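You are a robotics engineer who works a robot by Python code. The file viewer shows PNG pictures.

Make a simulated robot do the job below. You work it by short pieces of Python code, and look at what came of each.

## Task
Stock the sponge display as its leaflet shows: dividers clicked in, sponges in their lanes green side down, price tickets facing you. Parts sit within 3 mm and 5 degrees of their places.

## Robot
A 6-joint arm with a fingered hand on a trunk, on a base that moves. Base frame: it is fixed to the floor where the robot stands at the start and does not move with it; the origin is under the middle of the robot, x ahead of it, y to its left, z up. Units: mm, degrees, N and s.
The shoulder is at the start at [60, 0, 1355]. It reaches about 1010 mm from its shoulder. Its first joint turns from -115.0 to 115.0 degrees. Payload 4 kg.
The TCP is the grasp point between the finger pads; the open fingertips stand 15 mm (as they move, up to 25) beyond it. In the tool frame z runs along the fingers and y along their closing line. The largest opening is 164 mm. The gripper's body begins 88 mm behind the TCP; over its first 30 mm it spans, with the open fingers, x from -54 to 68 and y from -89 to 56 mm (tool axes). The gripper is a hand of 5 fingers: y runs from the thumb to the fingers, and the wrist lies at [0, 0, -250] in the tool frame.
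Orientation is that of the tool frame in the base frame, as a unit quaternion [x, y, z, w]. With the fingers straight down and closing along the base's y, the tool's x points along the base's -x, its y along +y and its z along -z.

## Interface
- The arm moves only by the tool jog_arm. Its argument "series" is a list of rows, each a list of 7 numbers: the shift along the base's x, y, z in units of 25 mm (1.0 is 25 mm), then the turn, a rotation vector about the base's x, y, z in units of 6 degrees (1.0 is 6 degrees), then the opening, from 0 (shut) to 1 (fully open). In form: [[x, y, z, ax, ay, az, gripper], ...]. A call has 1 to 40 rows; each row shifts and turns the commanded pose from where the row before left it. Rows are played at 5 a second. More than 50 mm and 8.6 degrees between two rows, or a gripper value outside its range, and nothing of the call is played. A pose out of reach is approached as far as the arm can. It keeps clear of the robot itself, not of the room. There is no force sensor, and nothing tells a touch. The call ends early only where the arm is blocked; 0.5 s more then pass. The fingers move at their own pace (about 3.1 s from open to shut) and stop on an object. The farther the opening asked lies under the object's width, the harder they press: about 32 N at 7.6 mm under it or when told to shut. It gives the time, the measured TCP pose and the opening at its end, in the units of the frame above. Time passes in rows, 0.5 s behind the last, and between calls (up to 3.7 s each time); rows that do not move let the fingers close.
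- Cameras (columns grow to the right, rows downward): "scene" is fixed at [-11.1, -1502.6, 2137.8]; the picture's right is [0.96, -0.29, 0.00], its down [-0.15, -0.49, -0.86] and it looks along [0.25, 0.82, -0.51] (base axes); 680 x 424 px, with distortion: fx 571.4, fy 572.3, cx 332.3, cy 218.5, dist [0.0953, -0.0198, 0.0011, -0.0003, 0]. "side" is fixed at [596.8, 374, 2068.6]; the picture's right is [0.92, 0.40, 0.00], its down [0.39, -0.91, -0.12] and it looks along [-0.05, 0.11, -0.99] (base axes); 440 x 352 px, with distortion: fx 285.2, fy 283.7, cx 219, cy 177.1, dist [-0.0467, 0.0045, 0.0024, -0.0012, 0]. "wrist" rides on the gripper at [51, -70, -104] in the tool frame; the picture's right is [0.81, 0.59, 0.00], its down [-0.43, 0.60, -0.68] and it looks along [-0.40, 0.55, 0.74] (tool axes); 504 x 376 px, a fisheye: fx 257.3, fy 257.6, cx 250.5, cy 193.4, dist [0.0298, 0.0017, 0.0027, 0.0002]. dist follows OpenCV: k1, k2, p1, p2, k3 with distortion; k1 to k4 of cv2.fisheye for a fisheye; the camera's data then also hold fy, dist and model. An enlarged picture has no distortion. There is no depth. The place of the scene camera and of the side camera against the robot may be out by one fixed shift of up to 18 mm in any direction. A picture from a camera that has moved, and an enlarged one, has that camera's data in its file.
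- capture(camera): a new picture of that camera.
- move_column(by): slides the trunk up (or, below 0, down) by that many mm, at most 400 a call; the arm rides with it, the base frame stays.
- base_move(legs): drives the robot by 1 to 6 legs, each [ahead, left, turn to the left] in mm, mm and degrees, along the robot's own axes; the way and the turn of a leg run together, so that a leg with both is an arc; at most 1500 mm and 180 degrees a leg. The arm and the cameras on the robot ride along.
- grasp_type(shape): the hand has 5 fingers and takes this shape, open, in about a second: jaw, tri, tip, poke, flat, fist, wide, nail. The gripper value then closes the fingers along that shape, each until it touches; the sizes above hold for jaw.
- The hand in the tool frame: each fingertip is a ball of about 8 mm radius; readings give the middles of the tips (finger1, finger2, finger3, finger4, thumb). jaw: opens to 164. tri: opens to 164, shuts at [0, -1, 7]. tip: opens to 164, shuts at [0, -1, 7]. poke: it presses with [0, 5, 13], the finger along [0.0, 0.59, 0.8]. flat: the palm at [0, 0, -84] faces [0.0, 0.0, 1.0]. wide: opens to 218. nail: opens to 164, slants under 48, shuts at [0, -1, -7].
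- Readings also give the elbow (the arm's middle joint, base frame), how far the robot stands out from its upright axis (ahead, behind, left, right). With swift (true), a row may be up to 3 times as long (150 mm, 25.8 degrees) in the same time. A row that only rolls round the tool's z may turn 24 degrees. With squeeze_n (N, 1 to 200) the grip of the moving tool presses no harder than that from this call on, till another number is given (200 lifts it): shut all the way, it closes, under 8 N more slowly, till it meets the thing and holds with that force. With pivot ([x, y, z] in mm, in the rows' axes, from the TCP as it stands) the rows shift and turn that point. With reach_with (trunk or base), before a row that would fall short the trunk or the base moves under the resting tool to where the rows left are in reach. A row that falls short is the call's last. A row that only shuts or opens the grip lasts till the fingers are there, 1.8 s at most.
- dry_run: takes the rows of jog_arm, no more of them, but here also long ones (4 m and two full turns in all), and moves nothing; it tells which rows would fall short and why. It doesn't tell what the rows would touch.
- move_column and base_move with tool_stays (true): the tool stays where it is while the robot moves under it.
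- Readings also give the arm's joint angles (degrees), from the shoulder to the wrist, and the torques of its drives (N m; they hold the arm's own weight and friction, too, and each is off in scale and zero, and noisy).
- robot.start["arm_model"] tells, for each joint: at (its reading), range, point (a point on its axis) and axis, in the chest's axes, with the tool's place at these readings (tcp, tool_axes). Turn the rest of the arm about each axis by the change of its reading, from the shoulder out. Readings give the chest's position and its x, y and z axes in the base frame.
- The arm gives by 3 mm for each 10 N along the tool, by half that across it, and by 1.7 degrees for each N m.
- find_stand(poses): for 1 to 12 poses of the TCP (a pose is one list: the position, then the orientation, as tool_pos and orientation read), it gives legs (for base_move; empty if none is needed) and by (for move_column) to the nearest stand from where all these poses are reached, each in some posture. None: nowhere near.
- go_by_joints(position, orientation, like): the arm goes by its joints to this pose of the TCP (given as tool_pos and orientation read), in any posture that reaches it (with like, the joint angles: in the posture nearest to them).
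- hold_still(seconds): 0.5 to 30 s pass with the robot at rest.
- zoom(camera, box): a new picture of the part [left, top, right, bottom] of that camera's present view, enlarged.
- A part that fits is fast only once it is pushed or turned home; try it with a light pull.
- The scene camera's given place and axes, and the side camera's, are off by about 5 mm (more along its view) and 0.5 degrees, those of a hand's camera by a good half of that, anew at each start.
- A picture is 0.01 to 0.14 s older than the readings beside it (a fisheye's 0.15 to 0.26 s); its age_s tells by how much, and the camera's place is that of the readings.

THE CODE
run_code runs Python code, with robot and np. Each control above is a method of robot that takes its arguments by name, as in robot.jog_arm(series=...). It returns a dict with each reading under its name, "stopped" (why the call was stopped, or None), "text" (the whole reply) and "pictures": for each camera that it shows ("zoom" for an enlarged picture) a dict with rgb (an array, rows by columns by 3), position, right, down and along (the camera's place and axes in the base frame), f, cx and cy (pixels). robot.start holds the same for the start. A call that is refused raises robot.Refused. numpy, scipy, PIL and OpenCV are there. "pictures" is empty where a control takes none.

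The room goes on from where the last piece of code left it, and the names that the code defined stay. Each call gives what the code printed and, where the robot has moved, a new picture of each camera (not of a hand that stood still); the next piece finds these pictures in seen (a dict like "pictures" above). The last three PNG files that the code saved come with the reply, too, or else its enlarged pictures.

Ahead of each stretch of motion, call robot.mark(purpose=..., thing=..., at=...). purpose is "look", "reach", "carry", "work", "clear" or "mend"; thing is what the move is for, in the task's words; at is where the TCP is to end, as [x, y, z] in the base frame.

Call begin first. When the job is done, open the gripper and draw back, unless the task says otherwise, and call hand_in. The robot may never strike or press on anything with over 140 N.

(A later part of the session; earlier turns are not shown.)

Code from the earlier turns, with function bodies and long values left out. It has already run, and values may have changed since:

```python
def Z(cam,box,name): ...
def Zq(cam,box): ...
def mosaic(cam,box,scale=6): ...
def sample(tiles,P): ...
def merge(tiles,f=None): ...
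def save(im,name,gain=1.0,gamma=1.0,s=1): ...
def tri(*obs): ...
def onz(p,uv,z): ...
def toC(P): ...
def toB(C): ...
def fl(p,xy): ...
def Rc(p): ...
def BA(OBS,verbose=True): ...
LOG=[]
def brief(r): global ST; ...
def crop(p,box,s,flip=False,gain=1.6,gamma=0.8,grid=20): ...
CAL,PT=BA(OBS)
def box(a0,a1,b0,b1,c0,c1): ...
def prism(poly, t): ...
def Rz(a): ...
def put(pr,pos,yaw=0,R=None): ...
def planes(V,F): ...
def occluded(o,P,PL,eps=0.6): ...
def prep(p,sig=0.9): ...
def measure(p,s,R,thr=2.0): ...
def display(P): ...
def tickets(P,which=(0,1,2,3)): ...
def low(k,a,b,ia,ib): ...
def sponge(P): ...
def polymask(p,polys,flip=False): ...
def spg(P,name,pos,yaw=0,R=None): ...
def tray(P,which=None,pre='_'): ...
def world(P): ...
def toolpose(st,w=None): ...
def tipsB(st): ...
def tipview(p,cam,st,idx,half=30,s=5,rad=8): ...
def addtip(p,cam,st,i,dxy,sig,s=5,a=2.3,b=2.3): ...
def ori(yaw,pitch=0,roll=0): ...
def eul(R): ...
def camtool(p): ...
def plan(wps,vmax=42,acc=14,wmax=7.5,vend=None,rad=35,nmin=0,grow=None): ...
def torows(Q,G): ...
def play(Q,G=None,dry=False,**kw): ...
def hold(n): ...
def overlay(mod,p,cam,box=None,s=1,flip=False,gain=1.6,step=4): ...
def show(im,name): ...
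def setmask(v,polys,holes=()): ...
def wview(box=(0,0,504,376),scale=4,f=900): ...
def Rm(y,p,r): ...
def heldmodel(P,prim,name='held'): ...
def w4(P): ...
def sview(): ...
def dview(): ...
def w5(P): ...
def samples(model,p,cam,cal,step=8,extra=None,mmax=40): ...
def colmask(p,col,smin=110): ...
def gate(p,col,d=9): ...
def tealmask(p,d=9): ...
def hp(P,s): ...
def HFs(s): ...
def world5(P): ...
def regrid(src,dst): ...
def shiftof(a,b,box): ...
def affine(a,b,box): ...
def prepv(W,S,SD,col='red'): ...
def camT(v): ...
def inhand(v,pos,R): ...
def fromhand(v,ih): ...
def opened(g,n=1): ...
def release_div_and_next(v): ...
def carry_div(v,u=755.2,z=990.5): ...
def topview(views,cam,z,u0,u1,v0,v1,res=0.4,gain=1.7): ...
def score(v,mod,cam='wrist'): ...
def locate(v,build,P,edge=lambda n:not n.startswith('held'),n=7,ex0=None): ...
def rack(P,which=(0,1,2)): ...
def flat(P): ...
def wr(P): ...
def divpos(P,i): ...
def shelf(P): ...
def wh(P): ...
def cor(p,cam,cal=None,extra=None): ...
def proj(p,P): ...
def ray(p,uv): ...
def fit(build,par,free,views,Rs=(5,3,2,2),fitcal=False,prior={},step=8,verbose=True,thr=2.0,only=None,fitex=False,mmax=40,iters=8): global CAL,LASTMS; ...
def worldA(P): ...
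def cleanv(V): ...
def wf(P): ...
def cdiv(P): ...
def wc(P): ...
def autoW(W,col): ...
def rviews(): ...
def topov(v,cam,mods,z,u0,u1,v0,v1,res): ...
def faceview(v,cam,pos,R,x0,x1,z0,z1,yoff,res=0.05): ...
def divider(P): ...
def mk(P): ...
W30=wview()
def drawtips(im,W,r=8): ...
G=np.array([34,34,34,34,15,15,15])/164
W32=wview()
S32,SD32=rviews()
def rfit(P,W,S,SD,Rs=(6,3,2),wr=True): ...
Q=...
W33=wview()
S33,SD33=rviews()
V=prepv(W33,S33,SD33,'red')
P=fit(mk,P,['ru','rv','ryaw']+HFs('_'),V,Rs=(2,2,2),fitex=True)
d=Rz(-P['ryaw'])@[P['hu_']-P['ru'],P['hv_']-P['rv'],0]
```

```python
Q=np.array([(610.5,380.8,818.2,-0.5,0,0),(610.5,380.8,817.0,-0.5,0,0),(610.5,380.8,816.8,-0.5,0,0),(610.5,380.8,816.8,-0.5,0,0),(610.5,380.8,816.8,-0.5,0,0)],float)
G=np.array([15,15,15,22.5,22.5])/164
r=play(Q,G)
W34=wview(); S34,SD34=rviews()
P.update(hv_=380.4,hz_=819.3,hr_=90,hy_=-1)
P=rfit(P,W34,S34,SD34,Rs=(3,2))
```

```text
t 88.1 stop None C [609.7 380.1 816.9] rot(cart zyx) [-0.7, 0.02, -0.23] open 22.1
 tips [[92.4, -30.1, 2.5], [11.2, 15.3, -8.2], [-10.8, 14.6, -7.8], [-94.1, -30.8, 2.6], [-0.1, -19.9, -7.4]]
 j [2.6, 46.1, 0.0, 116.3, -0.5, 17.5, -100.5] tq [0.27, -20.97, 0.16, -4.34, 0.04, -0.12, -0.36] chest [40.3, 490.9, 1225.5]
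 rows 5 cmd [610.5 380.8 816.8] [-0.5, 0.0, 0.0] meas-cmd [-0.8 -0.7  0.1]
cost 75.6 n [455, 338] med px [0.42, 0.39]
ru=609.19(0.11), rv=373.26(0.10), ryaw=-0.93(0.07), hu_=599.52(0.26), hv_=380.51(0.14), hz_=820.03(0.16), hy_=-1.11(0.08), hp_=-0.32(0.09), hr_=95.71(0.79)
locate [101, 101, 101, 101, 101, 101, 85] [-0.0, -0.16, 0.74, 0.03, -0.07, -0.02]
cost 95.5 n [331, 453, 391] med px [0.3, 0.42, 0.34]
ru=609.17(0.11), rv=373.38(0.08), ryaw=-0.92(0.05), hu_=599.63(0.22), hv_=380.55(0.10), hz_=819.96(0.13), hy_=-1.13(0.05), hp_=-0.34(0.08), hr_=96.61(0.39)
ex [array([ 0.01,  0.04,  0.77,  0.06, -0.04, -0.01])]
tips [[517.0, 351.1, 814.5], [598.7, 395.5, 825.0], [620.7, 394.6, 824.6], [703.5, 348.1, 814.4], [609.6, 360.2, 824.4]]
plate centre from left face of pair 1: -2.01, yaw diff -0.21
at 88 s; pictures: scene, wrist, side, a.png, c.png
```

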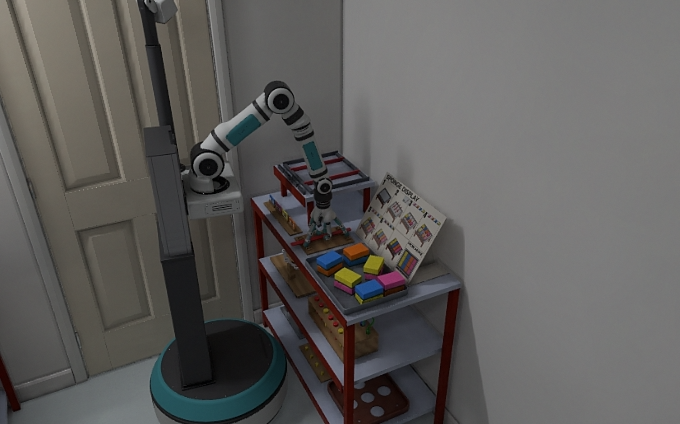

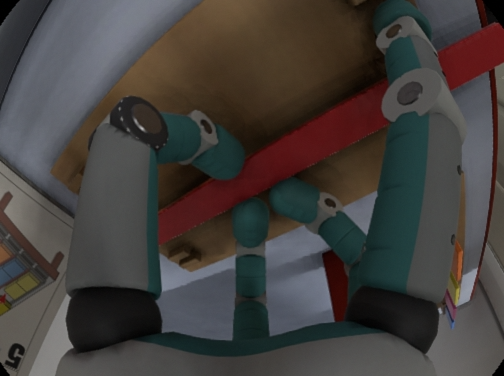

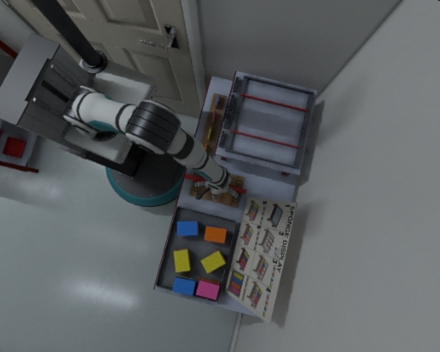

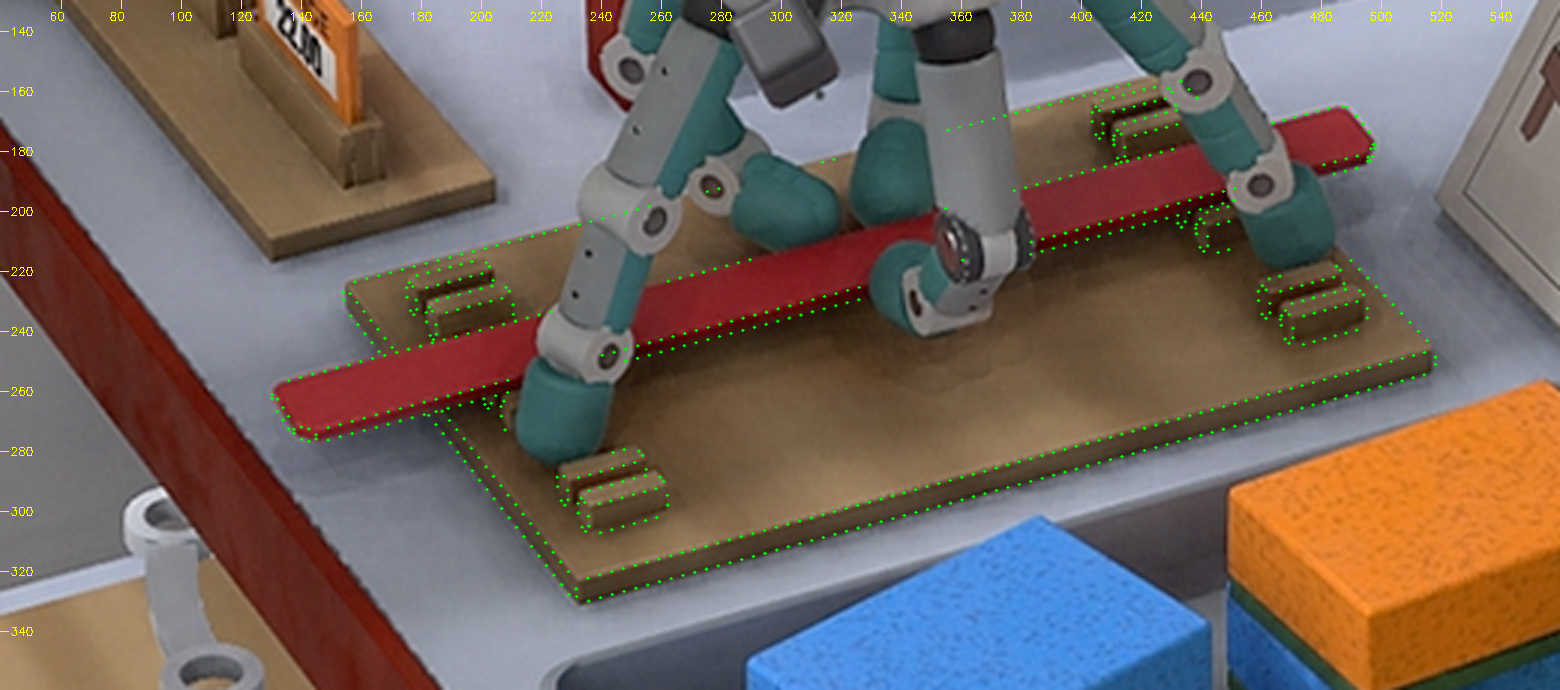

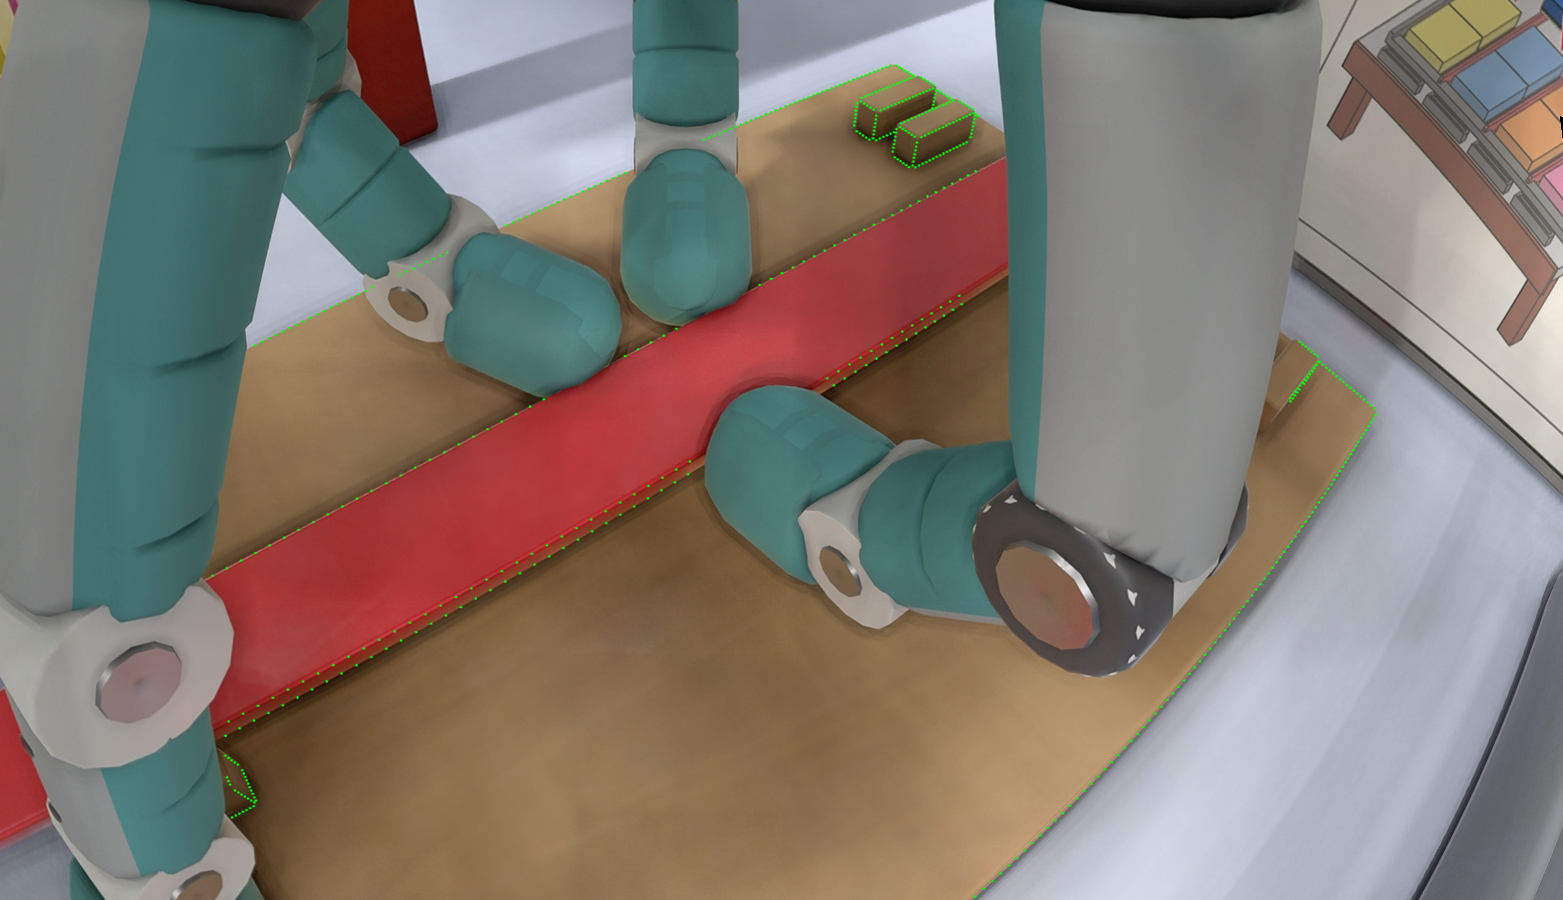

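```python
Q=np.array([(610.5,379.9,816.2,-0.4,0,0),(610.5,379.3,814.4,-0.4,0,0),(610.5,379.2,812.4,-0.4,0,0),(610.5,379.2,810.5,-0.4,0,0),(610.5,379.2,809.2,-0.4,0,0)],float)
r=play(Q)
W35=wview(); S35,SD35=rviews()
show(crop(S35,(40,130,560,360),3),'a.png');show(crop(W35,(200,300,1763,1200),1,True,grid=0),'c.png');show(crop(SD35,(80,60,440,371),3),'b.png')
print([np.round(toC(x),1) for x in tipsB(ST)])
```

```text
t 89.6 stop None C [611.7 377.1 815.4] rot(cart zyx) [-0.69, -0.5, -0.96] open 22.2
 tips [[94.2, -29.5, 2.5], [11.2, 15.3, -8.2], [-10.8, 14.6, -7.8], [-94.1, -30.4, 4.0], [-0.1, -19.9, -7.4]]
 j [2.4, 46.4, 0.0, 116.2, -2.5, 16.9, -98.4] tq [1.13, -14.05, 0.2, -2.43, -0.16, -0.17, -0.39] chest [39.4, 492.1, 1225.0]
 rows 5 cmd [610.5 379.2 809.2] [-0.4, 0.0, 0.0] meas-cmd [ 1.2 -2.1  6.2]
[array([517.2, 348.7, 812.6]), array([600.6, 392.7, 823.2]), array([622.6, 391.7, 823. ]), array([705.4, 345.5, 812.7]), array([611.5, 357.3, 823.1])]
at 90 s; pictures: scene, wrist, side, a.png, c.png, b.png
```

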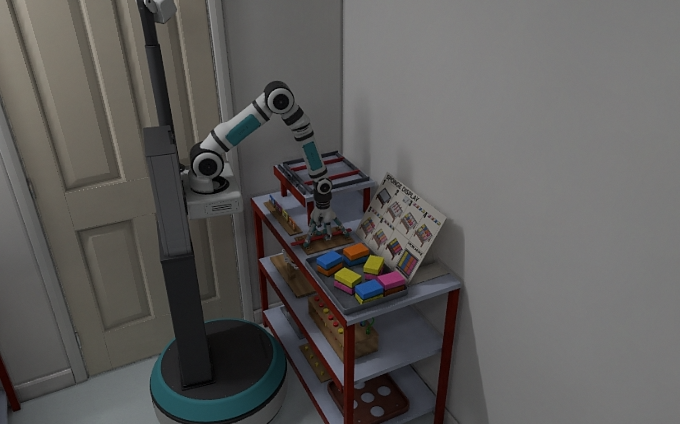

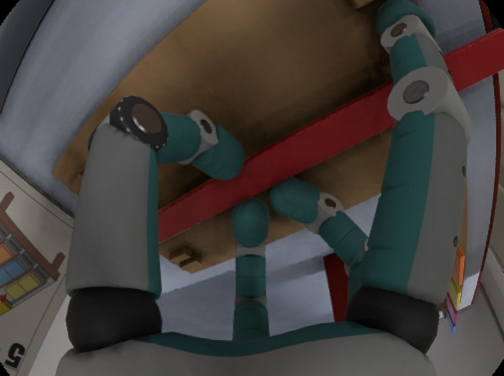

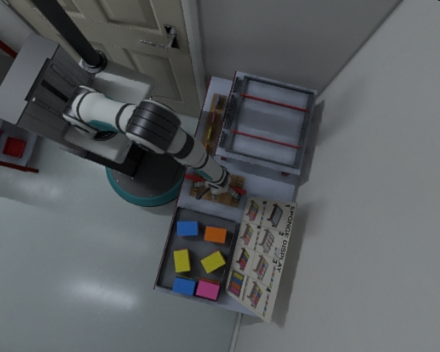

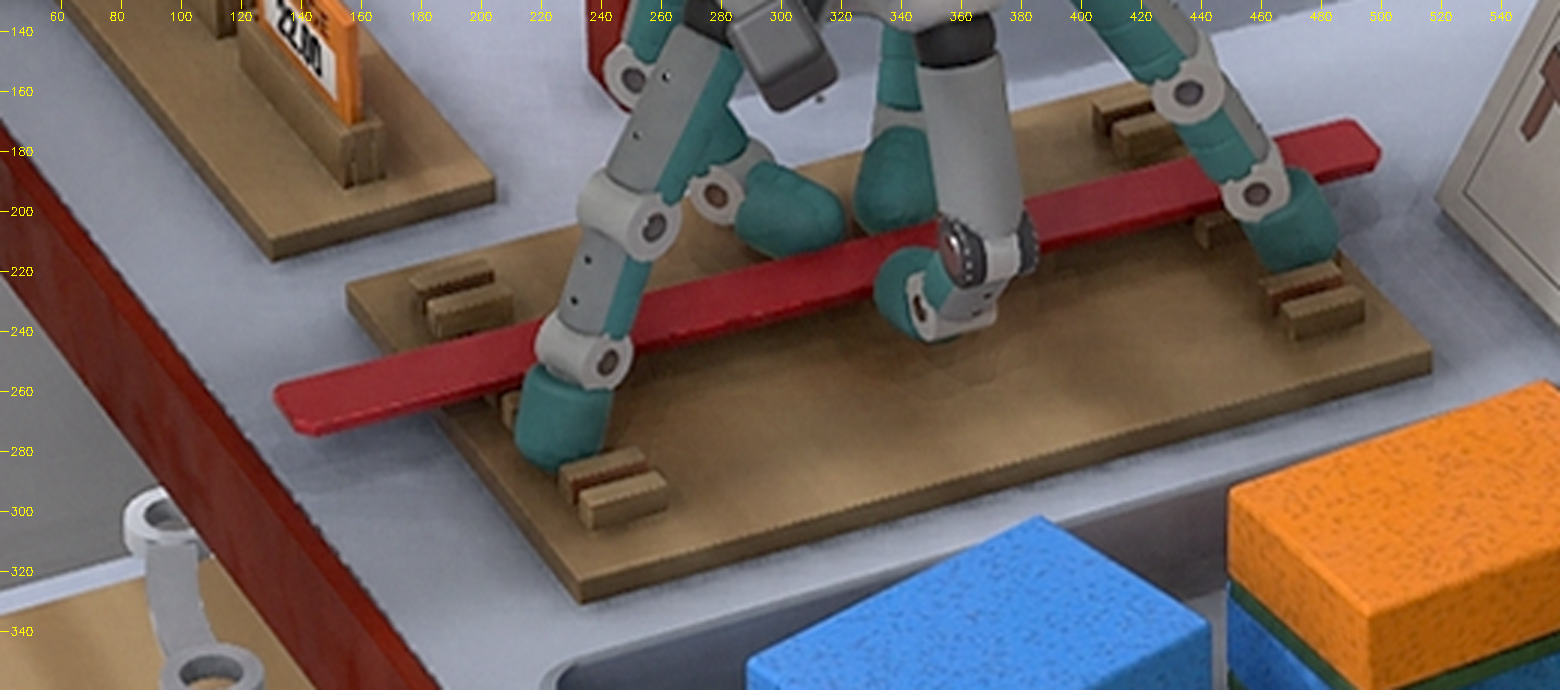

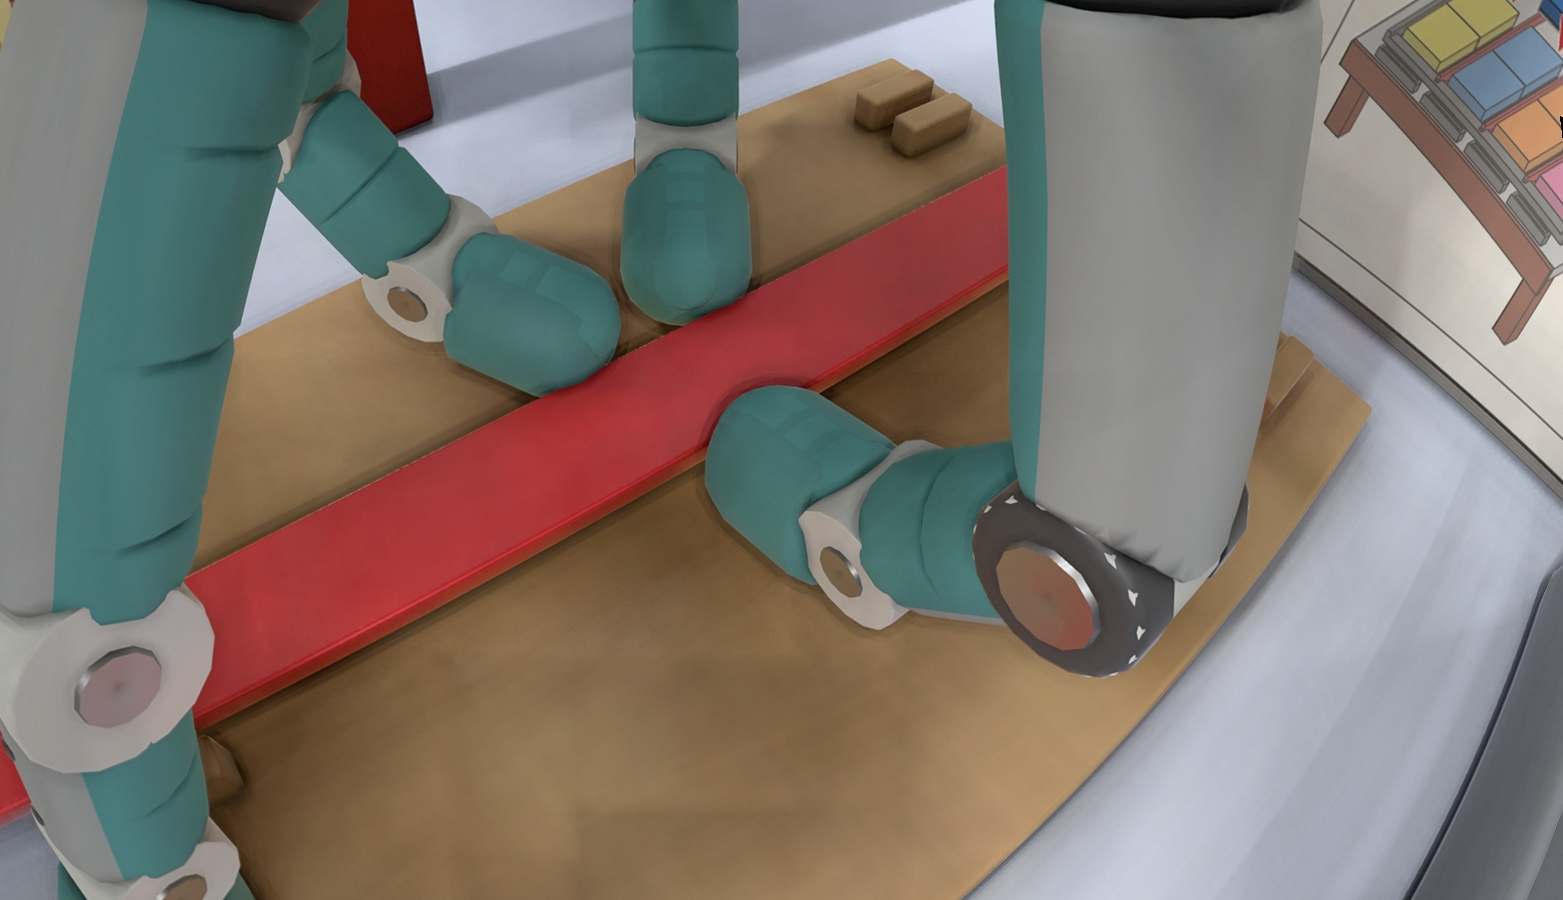

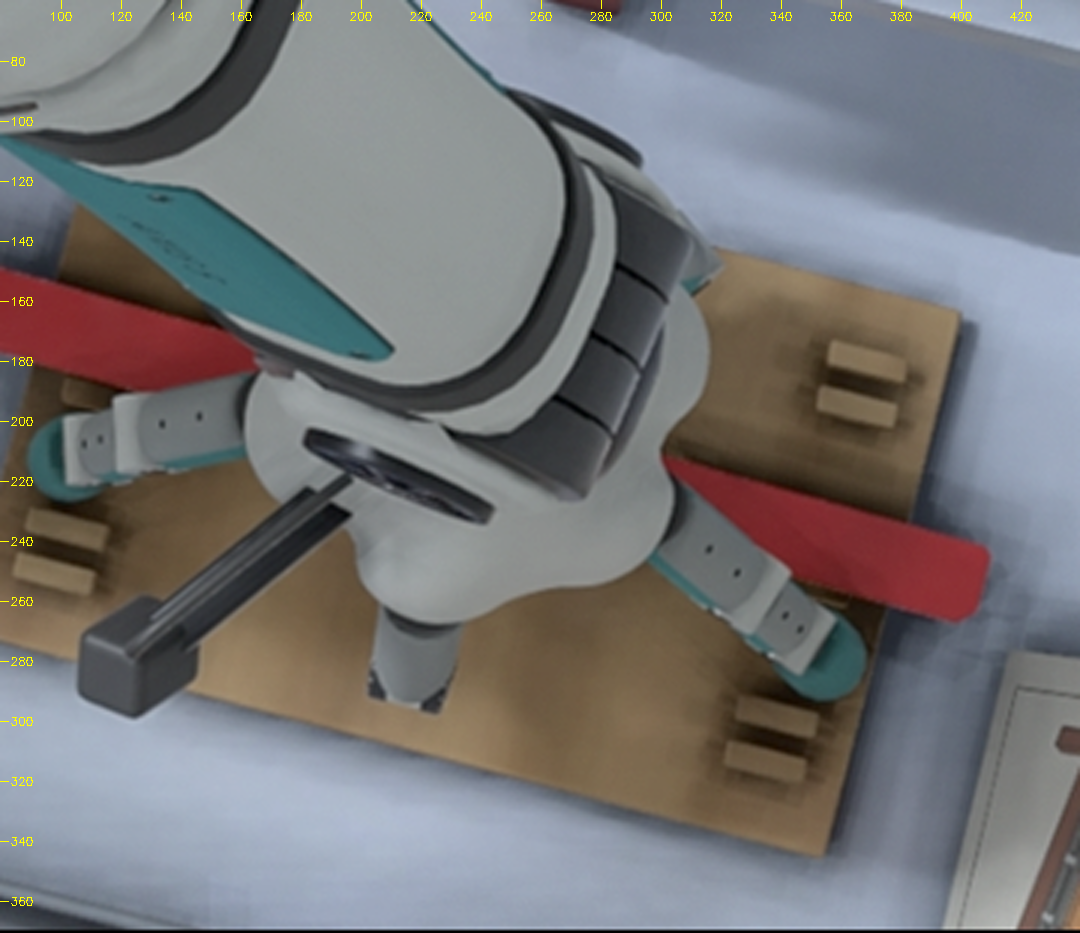

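```python
P.update(hr_=90,hz_=819,hv_=379.5)
P=rfit(P,W35,S35,SD35,Rs=(3,2))
for i,r in enumerate(LOG):
    print(i,r['clock'],'op',r['opening'],r['fingertips'][0],r['fingertips'][3])
```

```text
cost 81.2 n [452, 372] med px [0.42, 0.43]
ru=609.23(0.11), rv=373.06(0.10), ryaw=-0.91(0.07), hu_=599.86(0.27), hv_=379.20(0.13), hz_=819.54(0.16), hy_=-2.08(0.07), hp_=-0.21(0.09), hr_=90.87(0.75)
locate [104, 104, 104, 104, 103, 87, 48] [0.74, -0.98, -0.05, 0.08, 0.18, 0.05]
cost 102.3 n [343, 449, 374] med px [0.3, 0.43, 0.44]
ru=609.25(0.11), rv=373.11(0.08), ryaw=-0.95(0.05), hu_=600.05(0.22), hv_=379.18(0.11), hz_=819.51(0.14), hy_=-2.08(0.06), hp_=-0.25(0.08), hr_=91.15(0.34)
ex [array([ 0.81, -0.81, -0.04,  0.11,  0.15,  0.07])]
tips [[517.2, 348.7, 812.6], [600.6, 392.7, 823.2], [622.6, 391.7, 823.0], [705.4, 345.5, 812.7], [611.5, 357.3, 823.1]]
plate centre from left face of pair 1: -3.11, yaw diff -1.13
0 4.0 op 163.8 [112.2, -35.4, -10.9] [-111.7, -36.2, -11.2]
1 6.1 op 163.8 [112.2, -35.4, -10.9] [-111.7, -36.2, -11.2]
2 9.9 op 24.4 [114.4, -36.2, -12.1] [-113.7, -37.0, -12.2]
3 12.7 op 2.8 [104.4, -34.0, -3.6] [-105.5, -34.7, -4.0]
4 16.5 op 2.0 [96.4, -30.5, 2.1] [-95.7, -31.3, 1.4]
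5 17.5 op 2.0 [96.4, -30.5, 2.1] [-95.7, -31.3, 1.4]
6 19.1 op 2.0 [96.4, -30.5, 2.1] [-95.7, -31.3, 1.4]
7 19.9 op 2.0 [96.4, -30.5, 2.1] [-95.7, -31.3, 1.4]
8 20.9 op 1.6 [96.4, -30.5, 2.1] [-95.7, -31.3, 1.4]
9 27.0 op 2.3 [106.3, -34.6, -5.2] [-106.6, -33.8, -5.1]
10 31.5 op 2.2 [100.5, -32.0, 0.7] [-100.3, -31.6, -0.4]
11 37.3 op 0.0 [98.9, -32.3, 0.5] [-99.6, -32.2, -0.6]
12 38.7 op 0.0 [96.0, -31.1, 1.7] [-95.5, -31.5, 1.4]
13 43.6 op 0.0 [96.0, -31.1, 1.7] [-95.5, -31.5, 1.4]
14 44.7 op 0.0 [96.0, -31.1, 1.7] [-95.5, -31.5, 1.4]
15 46.2 op 0.0 [96.0, -31.1, 1.7] [-95.5, -31.5, 1.4]
16 47.9 op 0.0 [96.0, -31.1, 1.7] [-95.5, -31.5, 1.4]
17 51.8 op 68.0 [112.0, -35.7, -10.7] [-112.8, -38.0, -11.3]
18 52.7 op 156.2 [112.0, -35.7, -10.7] [-112.8, -38.0, -11.3]
19 56.4 op 32.3 [111.5, -35.9, -8.9] [-111.8, -36.4, -9.7]
20 58.5 op 32.2 [112.6, -36.9, -11.7] [-109.2, -36.4, -7.8]
21 59.8 op 32.2 [113.7, -37.1, -11.5] [-111.1, -36.3, -8.3]
22 61.3 op 19.1 [112.5, -36.7, -12.6] [-107.1, -35.0, -4.6]
23 62.7 op 18.2 [105.1, -34.2, -3.5] [-97.0, -31.0, 0.9]
24 65.9 op 17.8 [88.4, -28.9, 5.5] [-90.7, -28.6, 5.3]
25 67.9 op 28.2 [90.7, -29.7, 5.0] [-90.7, -28.6, 5.3]
26 70.0 op 35.9 [113.2, -37.2, -11.2] [-112.4, -36.4, -10.5]
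27 73.8 op 7.5 [105.8, -34.3, -3.8] [-110.5, -35.8, -7.5]
28 75.7 op 34.5 [112.4, -37.0, -10.3] [-112.3, -36.5, -10.6]
29 77.2 op 23.2 [112.4, -37.0, -10.3] [-114.0, -37.6, -11.6]
30 78.3 op 16.5 [109.2, -36.1, -6.7] [-111.9, -36.1, -10.7]
31 80.4 op 16.0 [101.0, -32.2, -0.3] [-95.9, -32.4, 2.1]
32 82.9 op 33.9 [112.3, -36.0, -9.8] [-113.3, -36.7, -10.6]
33 84.9 op 19.8 [108.8, -35.3, -7.2] [-108.9, -36.0, -6.5]
34 86.4 op 18.1 [99.0, -32.0, 0.6] [-97.5, -32.0, 0.4]
35 88.1 op 22.1 [92.4, -30.1, 2.5] [-94.1, -30.8, 2.6]
36 89.6 op 22.2 [94.2, -29.5, 2.5] [-94.1, -30.4, 4.0]
at 90 s; pictures: a.png, c.png
```

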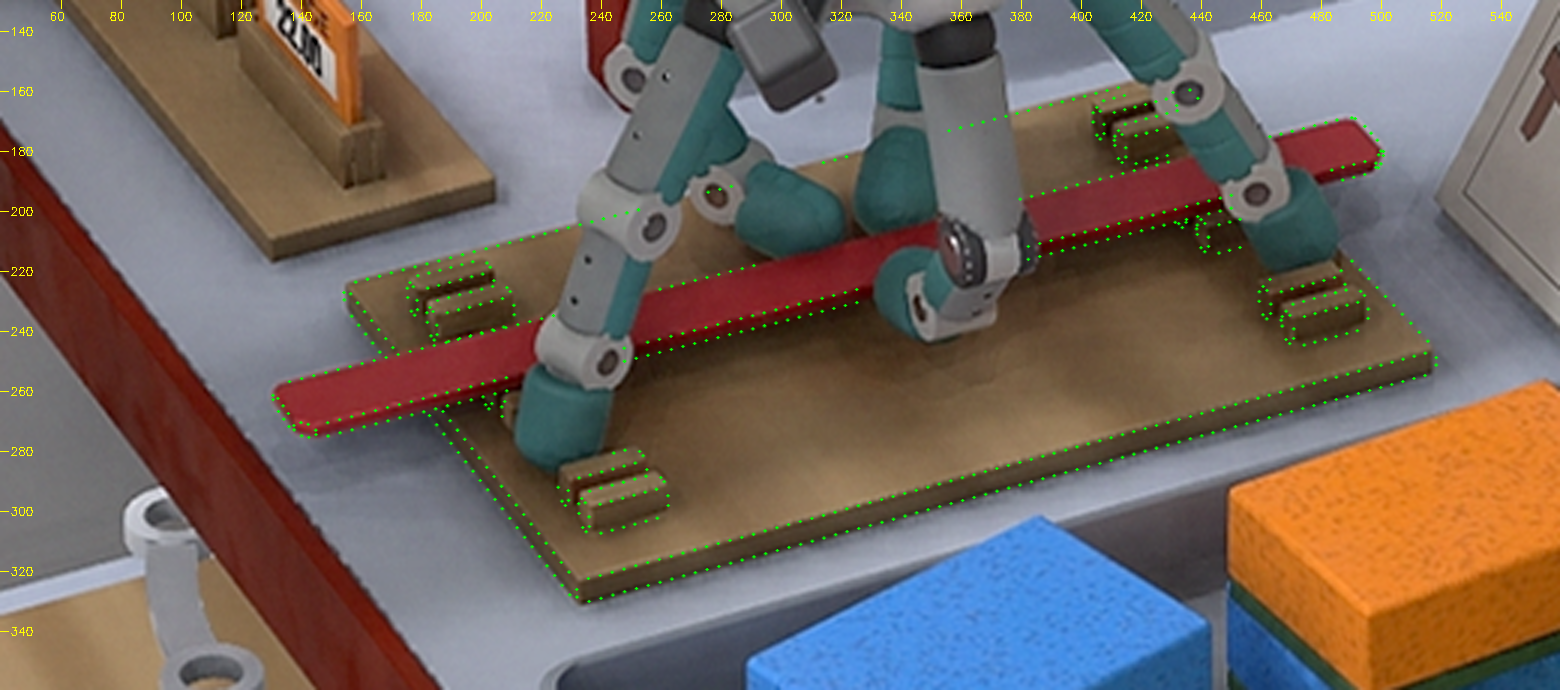

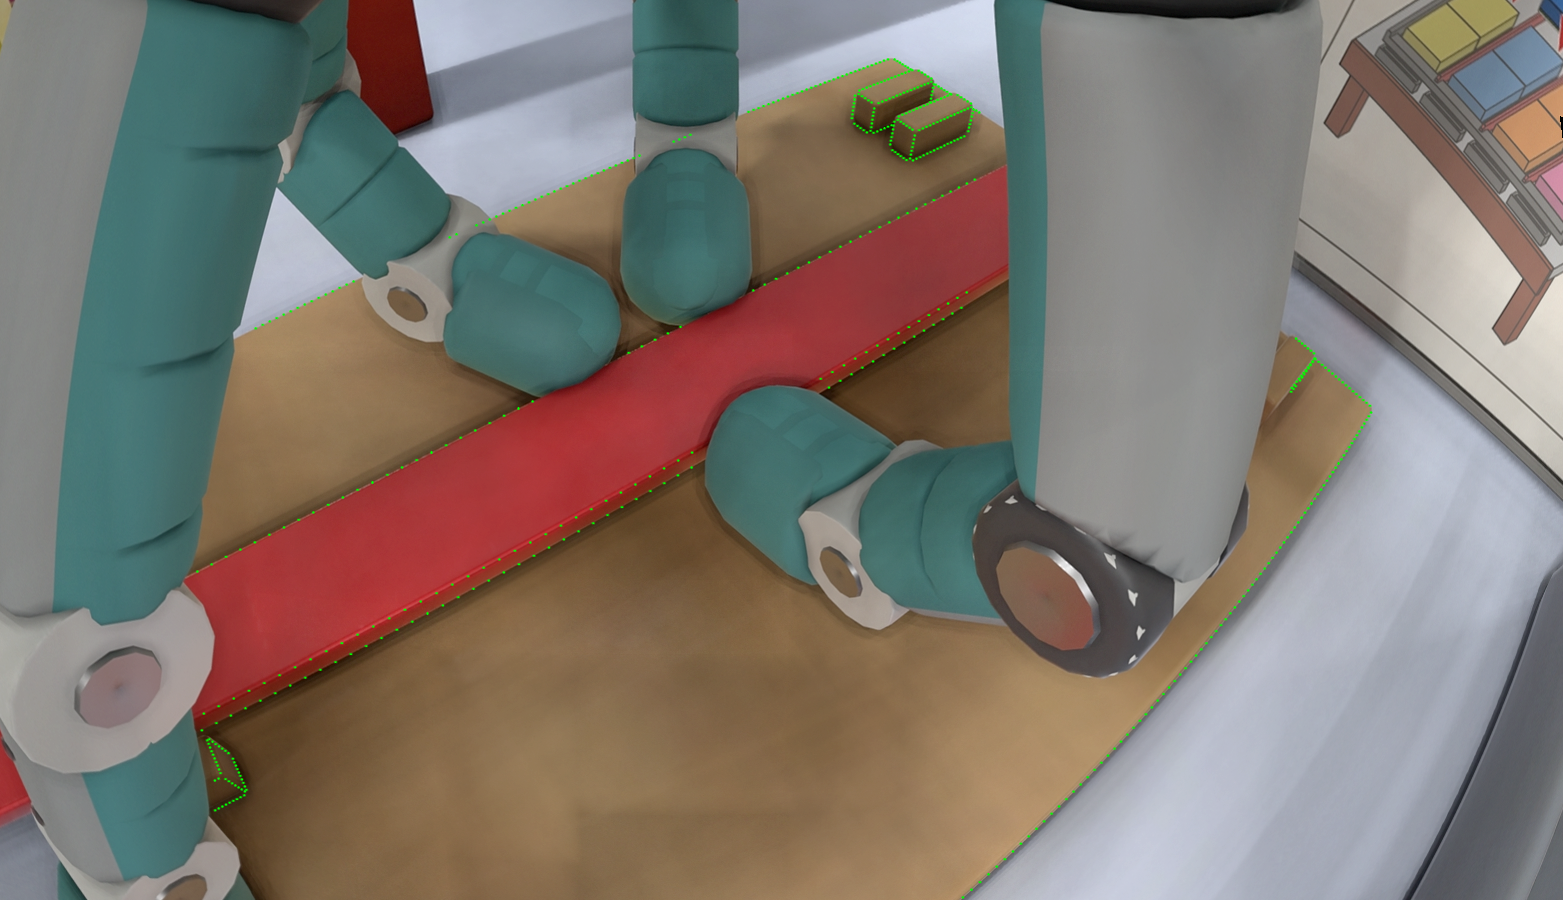

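```python
Q=np.array([(610.5,379.2,813.5,-0.4,0,0),(610.5,379.2,816,-0.5,0,0),(610.5,379.2,816,-0.7,0,0),(610.5,379.2,816.5,-0.9,0,0),(610.5,378.5,819.5,-1.1,0,0),(610.5,377,822.5,-1.2,0,0),(610.5,375.5,823,-1.2,0,0)],float)
G=np.array([22.5,22.5,36,36,36,36,36])/164
r=play(Q,G)
W36=wview(); S36,SD36=rviews()
P=rfit(P,W36,S36,SD36,Rs=(3,2))
```

```text
t 91.3 stop None C [608.9 374.6 823.3] rot(cart zyx) [-1.15, -0.02, 0.23] open 35.7
 tips [[111.3, -37.0, -10.4], [15.0, 21.8, -7.3], [-14.8, 21.4, -8.3], [-112.9, -36.8, -10.9], [0.5, -25.7, -7.8]]
 j [3.5, 45.3, 0.0, 116.6, 0.8, 17.9, -102.1] tq [0.2, -22.41, 0.18, -5.59, 0.12, -0.06, -0.38] chest [41.4, 491.3, 1225.9]
 rows 7 cmd [610.5 375.5 823. ] [-1.2, 0.0, 0.0] meas-cmd [-1.6 -0.9  0.3]
cost 81.6 n [490, 370] med px [0.41, 0.41]
ru=609.24(0.11), rv=373.13(0.10), ryaw=-0.93(0.07), hu_=599.85(0.30), hv_=378.85(0.13), hz_=819.61(0.15), hy_=-2.25(0.07), hp_=-0.22(0.09), hr_=91.12(0.70)
locate [94, 82, 72, 72, 70, 70, 70] [-0.32, 0.81, 1.62, 0.03, -0.01, -0.04]
cost 104.6 n [378, 488, 366] med px [0.3, 0.43, 0.41]
ru=609.18(0.11), rv=373.16(0.08), ryaw=-0.93(0.05), hu_=599.97(0.23), hv_=378.79(0.11), hz_=819.59(0.13), hy_=-2.28(0.06), hp_=-0.24(0.08), hr_=91.24(0.31)
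ex [array([-0.27,  0.76,  1.56,  0.01,  0.  , -0.04])]
tips [[496.9, 339.8, 833.5], [594.4, 396.7, 830.7], [624.2, 395.7, 831.7], [721.1, 335.5, 834.1], [607.9, 348.9, 831.0]]
plate centre from left face of pair 1: -3.55, yaw diff -1.34
at 91 s; pictures: scene, wrist, side, a.png, c.png
```

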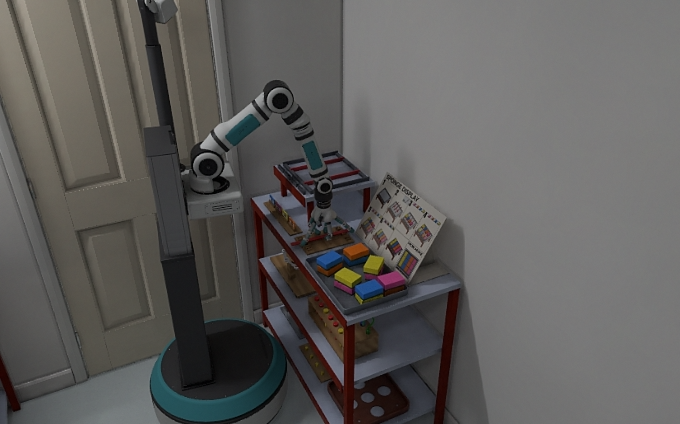

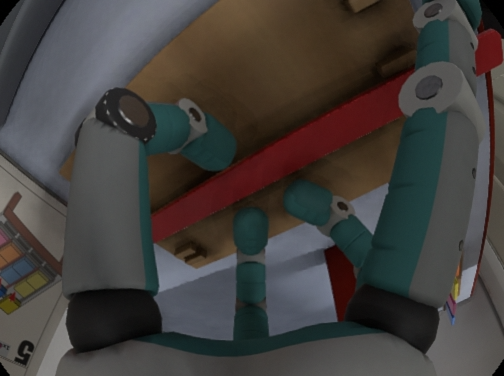

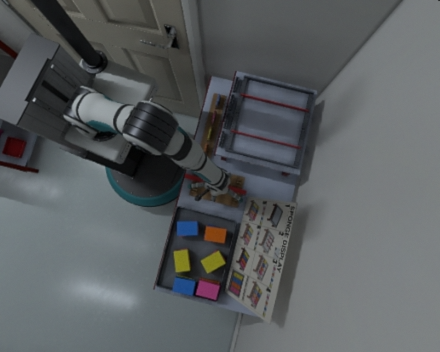

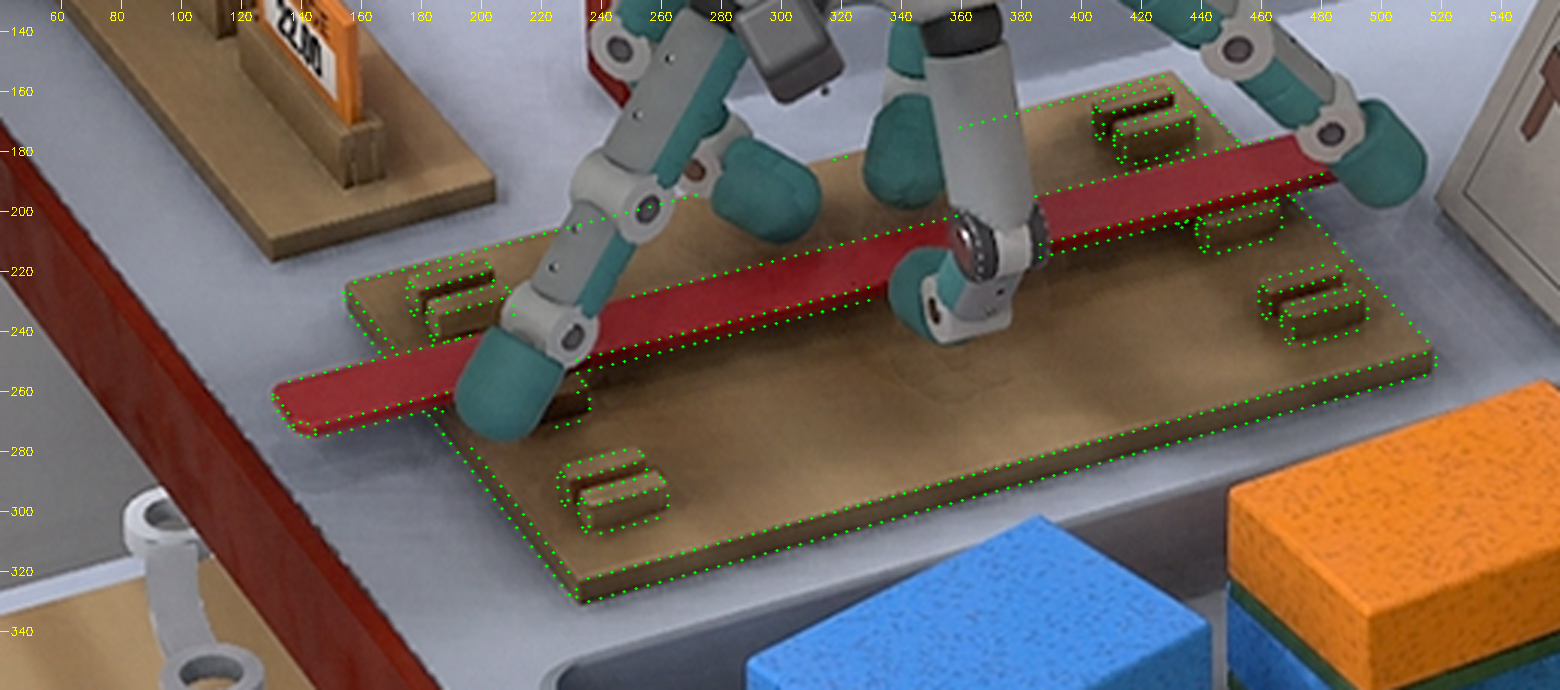

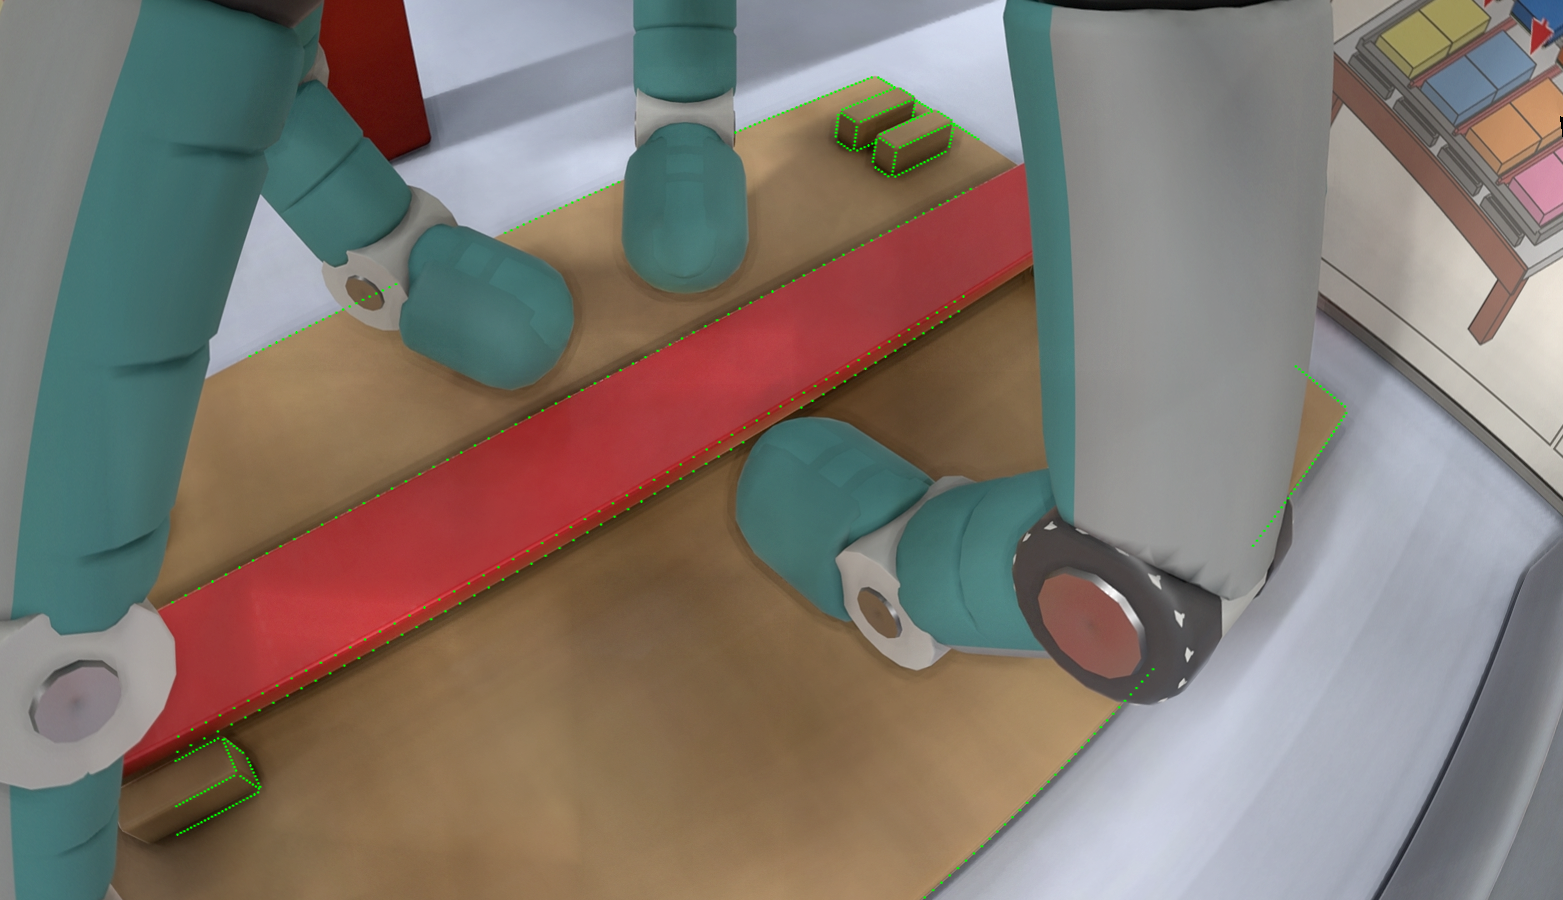

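```python
P36=dict(P)
def corner_tool(W,hu,hv,hz,hy,hp_,hr):
    R=Rm(hy,hp_,hr); out=[]
    for s in(-1,1):
        c=np.array([hu,hv,hz])+R@[10,1.83,s*9.71]
        out.append(np.round(inhand(W,c,R)[0],1))
    return out
print('W30',corner_tool(W30,598.27,379.39,823.33,-1.6,.28,97.41),W30['st']['fingertips'][1:3],W30['st']['fingertips'][4])
print('W32',corner_tool(W32,599.19,391.93,811.81,-1.35,-.27,91.9),W32['st']['fingertips'][1:3],W32['st']['fingertips'][4])
print('W33',corner_tool(W33,599.41,380.09,821.6,-1.49,.22,100.34),W33['st']['fingertips'][1:3],W33['st']['fingertips'][4])
print('W34',corner_tool(W34,599.63,380.55,819.96,-1.13,-.34,96.61),W34['st']['fingertips'][1:3],W34['st']['fingertips'][4])
print('W35',corner_tool(W35,600.05,379.18,819.51,-2.08,-.25,91.15),W35['st']['fingertips'][1:3],W35['st']['fingertips'][4])
print('W36',corner_tool(W36,*[P[k] for k in HFs('_')]),W36['st']['fingertips'][1:3],W36['st']['fingertips'][4])
for W in (W30,W32,W33,W34,W35,W36):
    Rq,pq=camT(W); print(np.round(toC(pq),1),np.round(toC(W['st']['tool_pos']),1),W['cmd']['p'])
```

```text
W30 [array([  6.6,  -5.8, 128.1]), array([ -4.8, -18.9, 119.3])] [[6.9, 8.6, -7.0], [-6.8, 9.3, -6.9]] [0.3, -22.3, -7.3]
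W32 [array([  5.7,  -0.4, 132.7]), array([ -5.7, -12.3, 122.4])] [[9.6, 13.7, -6.6], [-10.7, 15.1, -7.6]] [-0.6, -17.2, -7.8]
W33 [array([  5.4,  -0.5, 131.6]), array([ -5.9, -14.1, 123.6])] [[10.4, 14.6, -7.9], [-10.2, 14.3, -8.4]] [0.4, -16.6, -6.4]
W34 [array([  5.4,  -0.7, 132.2]), array([ -5.8, -13.7, 123.2])] [[11.2, 15.3, -8.2], [-10.8, 14.6, -7.8]] [-0.1, -19.9, -7.4]
W35 [array([  4.9,  -0.3, 132.2]), array([ -6.2, -12.5, 121.8])] [[11.2, 15.3, -8.2], [-10.8, 14.6, -7.8]] [-0.1, -19.9, -7.4]
W36 [array([  6.5,  -3. , 138.5]), array([ -4.6, -14.9, 127.9])] [[15.0, 21.8, -7.3], [-14.8, 21.4, -8.3]] [0.5, -25.7, -7.8]
[563.6 318.5 924.2] [612.4 383.1 820.9] [614.  384.4 821. ]
[559.8 325.9 911.4] [609.8 390.7 808.4] [610.5 391.8 808.6]
[560.1 314.7 921.9] [609.8 378.1 819.7] [610.5 380.3 819.5]
[561.3 315.  920.8] [609.7 380.1 816.9] [610.5 380.8 816.8]
[560.5 314.9 919.6] [611.7 377.1 815.4] [610.5 379.2 809.2]
[559.9 310.2 924.8] [608.9 374.6 823.3] [610.5 375.5 823. ]
at 91 s; pictures: none, as the robot has not moved
```

```python
def c2tool(W,pc):
    q=cor(W,'wrist',CAL,None); Rq=np.stack([q['right'],q['down'],q['along']],1); p,R=toolpose(W['st'])
    return R.T@(q['position']+Rq@pc-p)
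for n,W,a in [('W30',W30,(598.27,379.39,823.33,-1.6,.28,97.41)),('W32',W32,(599.19,391.93,811.81,-1.35,-.27,91.9)),('W33',W33,(599.41,380.09,821.6,-1.49,.22,100.34)),('W34',W34,(599.63,380.55,819.96,-1.13,-.34,96.61)),('W35',W35,(600.05,379.18,819.51,-2.08,-.25,91.15)),('W36',W36,[P[k] for k in HFs('_')])]:
    R=Rm(*a[3:]); cs=[c2tool(W,inhand(W,np.array(a[:3])+R@[10,1.83,s*9.71],R)[0]) for s in(-1,1)]
    f=np.array(W['st']['fingertips']); print(n,'left',np.round(cs[0],1),'right',np.round(cs[1],1),'| fingers-left',np.round((f[1]+f[2])[1:]/2-cs[0][1:],1),'thumb-right',np.round(f[4][1:]-cs[1][1:],1))
```

```text
W30 left [ 4.6  5.1 -5.8] right [  4.6 -14.1  -3.3] | fingers-left [ 3.8 -1.1] thumb-right [-8.2 -4. ]
W32 left [ 1.5  9.5 -5.5] right [ 1.5 -9.9 -4.9] | fingers-left [ 4.9 -1.6] thumb-right [-7.3 -2.9]
W33 left [ 0.2 10.1 -5.7] right [ 0.3 -9.  -2.3] | fingers-left [ 4.4 -2.4] thumb-right [-7.6 -4.1]
W34 left [ 0.4  9.4 -6.7] right [ 0.5 -9.9 -4.4] | fingers-left [ 5.6 -1.3] thumb-right [-10.  -3.]
W35 left [-0.  11.2 -7.1] right [ 0.5 -8.2 -6.3] | fingers-left [ 3.7 -0.9] thumb-right [-11.7  -1.1]
W36 left [ 0.  12.3  1. ] right [ 0.4 -7.1  1.4] | fingers-left [ 9.3 -8.8] thumb-right [-18.6  -9.2]
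at 91 s; pictures: none, as the robot has not moved
```

```python
rows=[(610.5,374.2,822.5,-1.3,0,0),(610.5,373.4,821.3,-1.3,0,0)]
for a in (47,38,29,20,11,3):
    x,z=14*np.cos(np.radians(a)),14*np.sin(np.radians(a)); rows.append((610.5,375.5+x-11.6,823+z-14,-1.2,0,0))
Q=np.array(rows); print(np.round(Q,1))
r=play(Q,24/164)
W37=wview(); S37,SD37=rviews()
show(crop(S37,(40,130,560,360),3),'a.png');show(crop(W37,(200,300,1763,1200),1,True,grid=0),'c.png');show(crop(SD37,(80,60,440,371),3),'b.png')
print([np.round(toC(x),1) for x in tipsB(ST)])
```

```text
[[610.5 374.2 822.5  -1.3   0.    0. ]
 [610.5 373.4 821.3  -1.3   0.    0. ]
 [610.5 373.4 819.2  -1.2   0.    0. ]
 [610.5 374.9 817.6  -1.2   0.    0. ]
 [610.5 376.1 815.8  -1.2   0.    0. ]
 [610.5 377.1 813.8  -1.2   0.    0. ]
 [610.5 377.6 811.7  -1.2   0.    0. ]
 [610.5 377.9 809.7  -1.2   0.    0. ]]
t 93.2 stop None C [609.3 376.8 811.3] rot(cart zyx) [-1.04, -0.01, 0.11] open 23.8
 tips [[112.3, -37.6, -11.8], [12.9, 17.3, -7.6], [-11.8, 15.8, -6.7], [-112.5, -36.2, -9.4], [-0.1, -19.9, -7.2]]
 j [3.2, 47.2, 0.0, 115.9, 0.8, 16.7, -101.9] tq [0.59, -22.6, 0.19, -5.19, 0.15, -0.2, -0.42] chest [41.4, 491.5, 1225.9]
 rows 8 cmd [610.5 377.9 809.7] [-1.2, 0.0, 0.0] meas-cmd [-1.2 -1.1  1.6]
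[array([496.3, 341.2, 823. ]), array([596.7, 394.3, 818.9]), array([621.4, 392.4, 818. ]), array([721.1, 338.5, 820.6]), array([609. , 356.9, 818.5])]
at 98 s; pictures: scene, wrist, side, a.png, c.png, b.png
```

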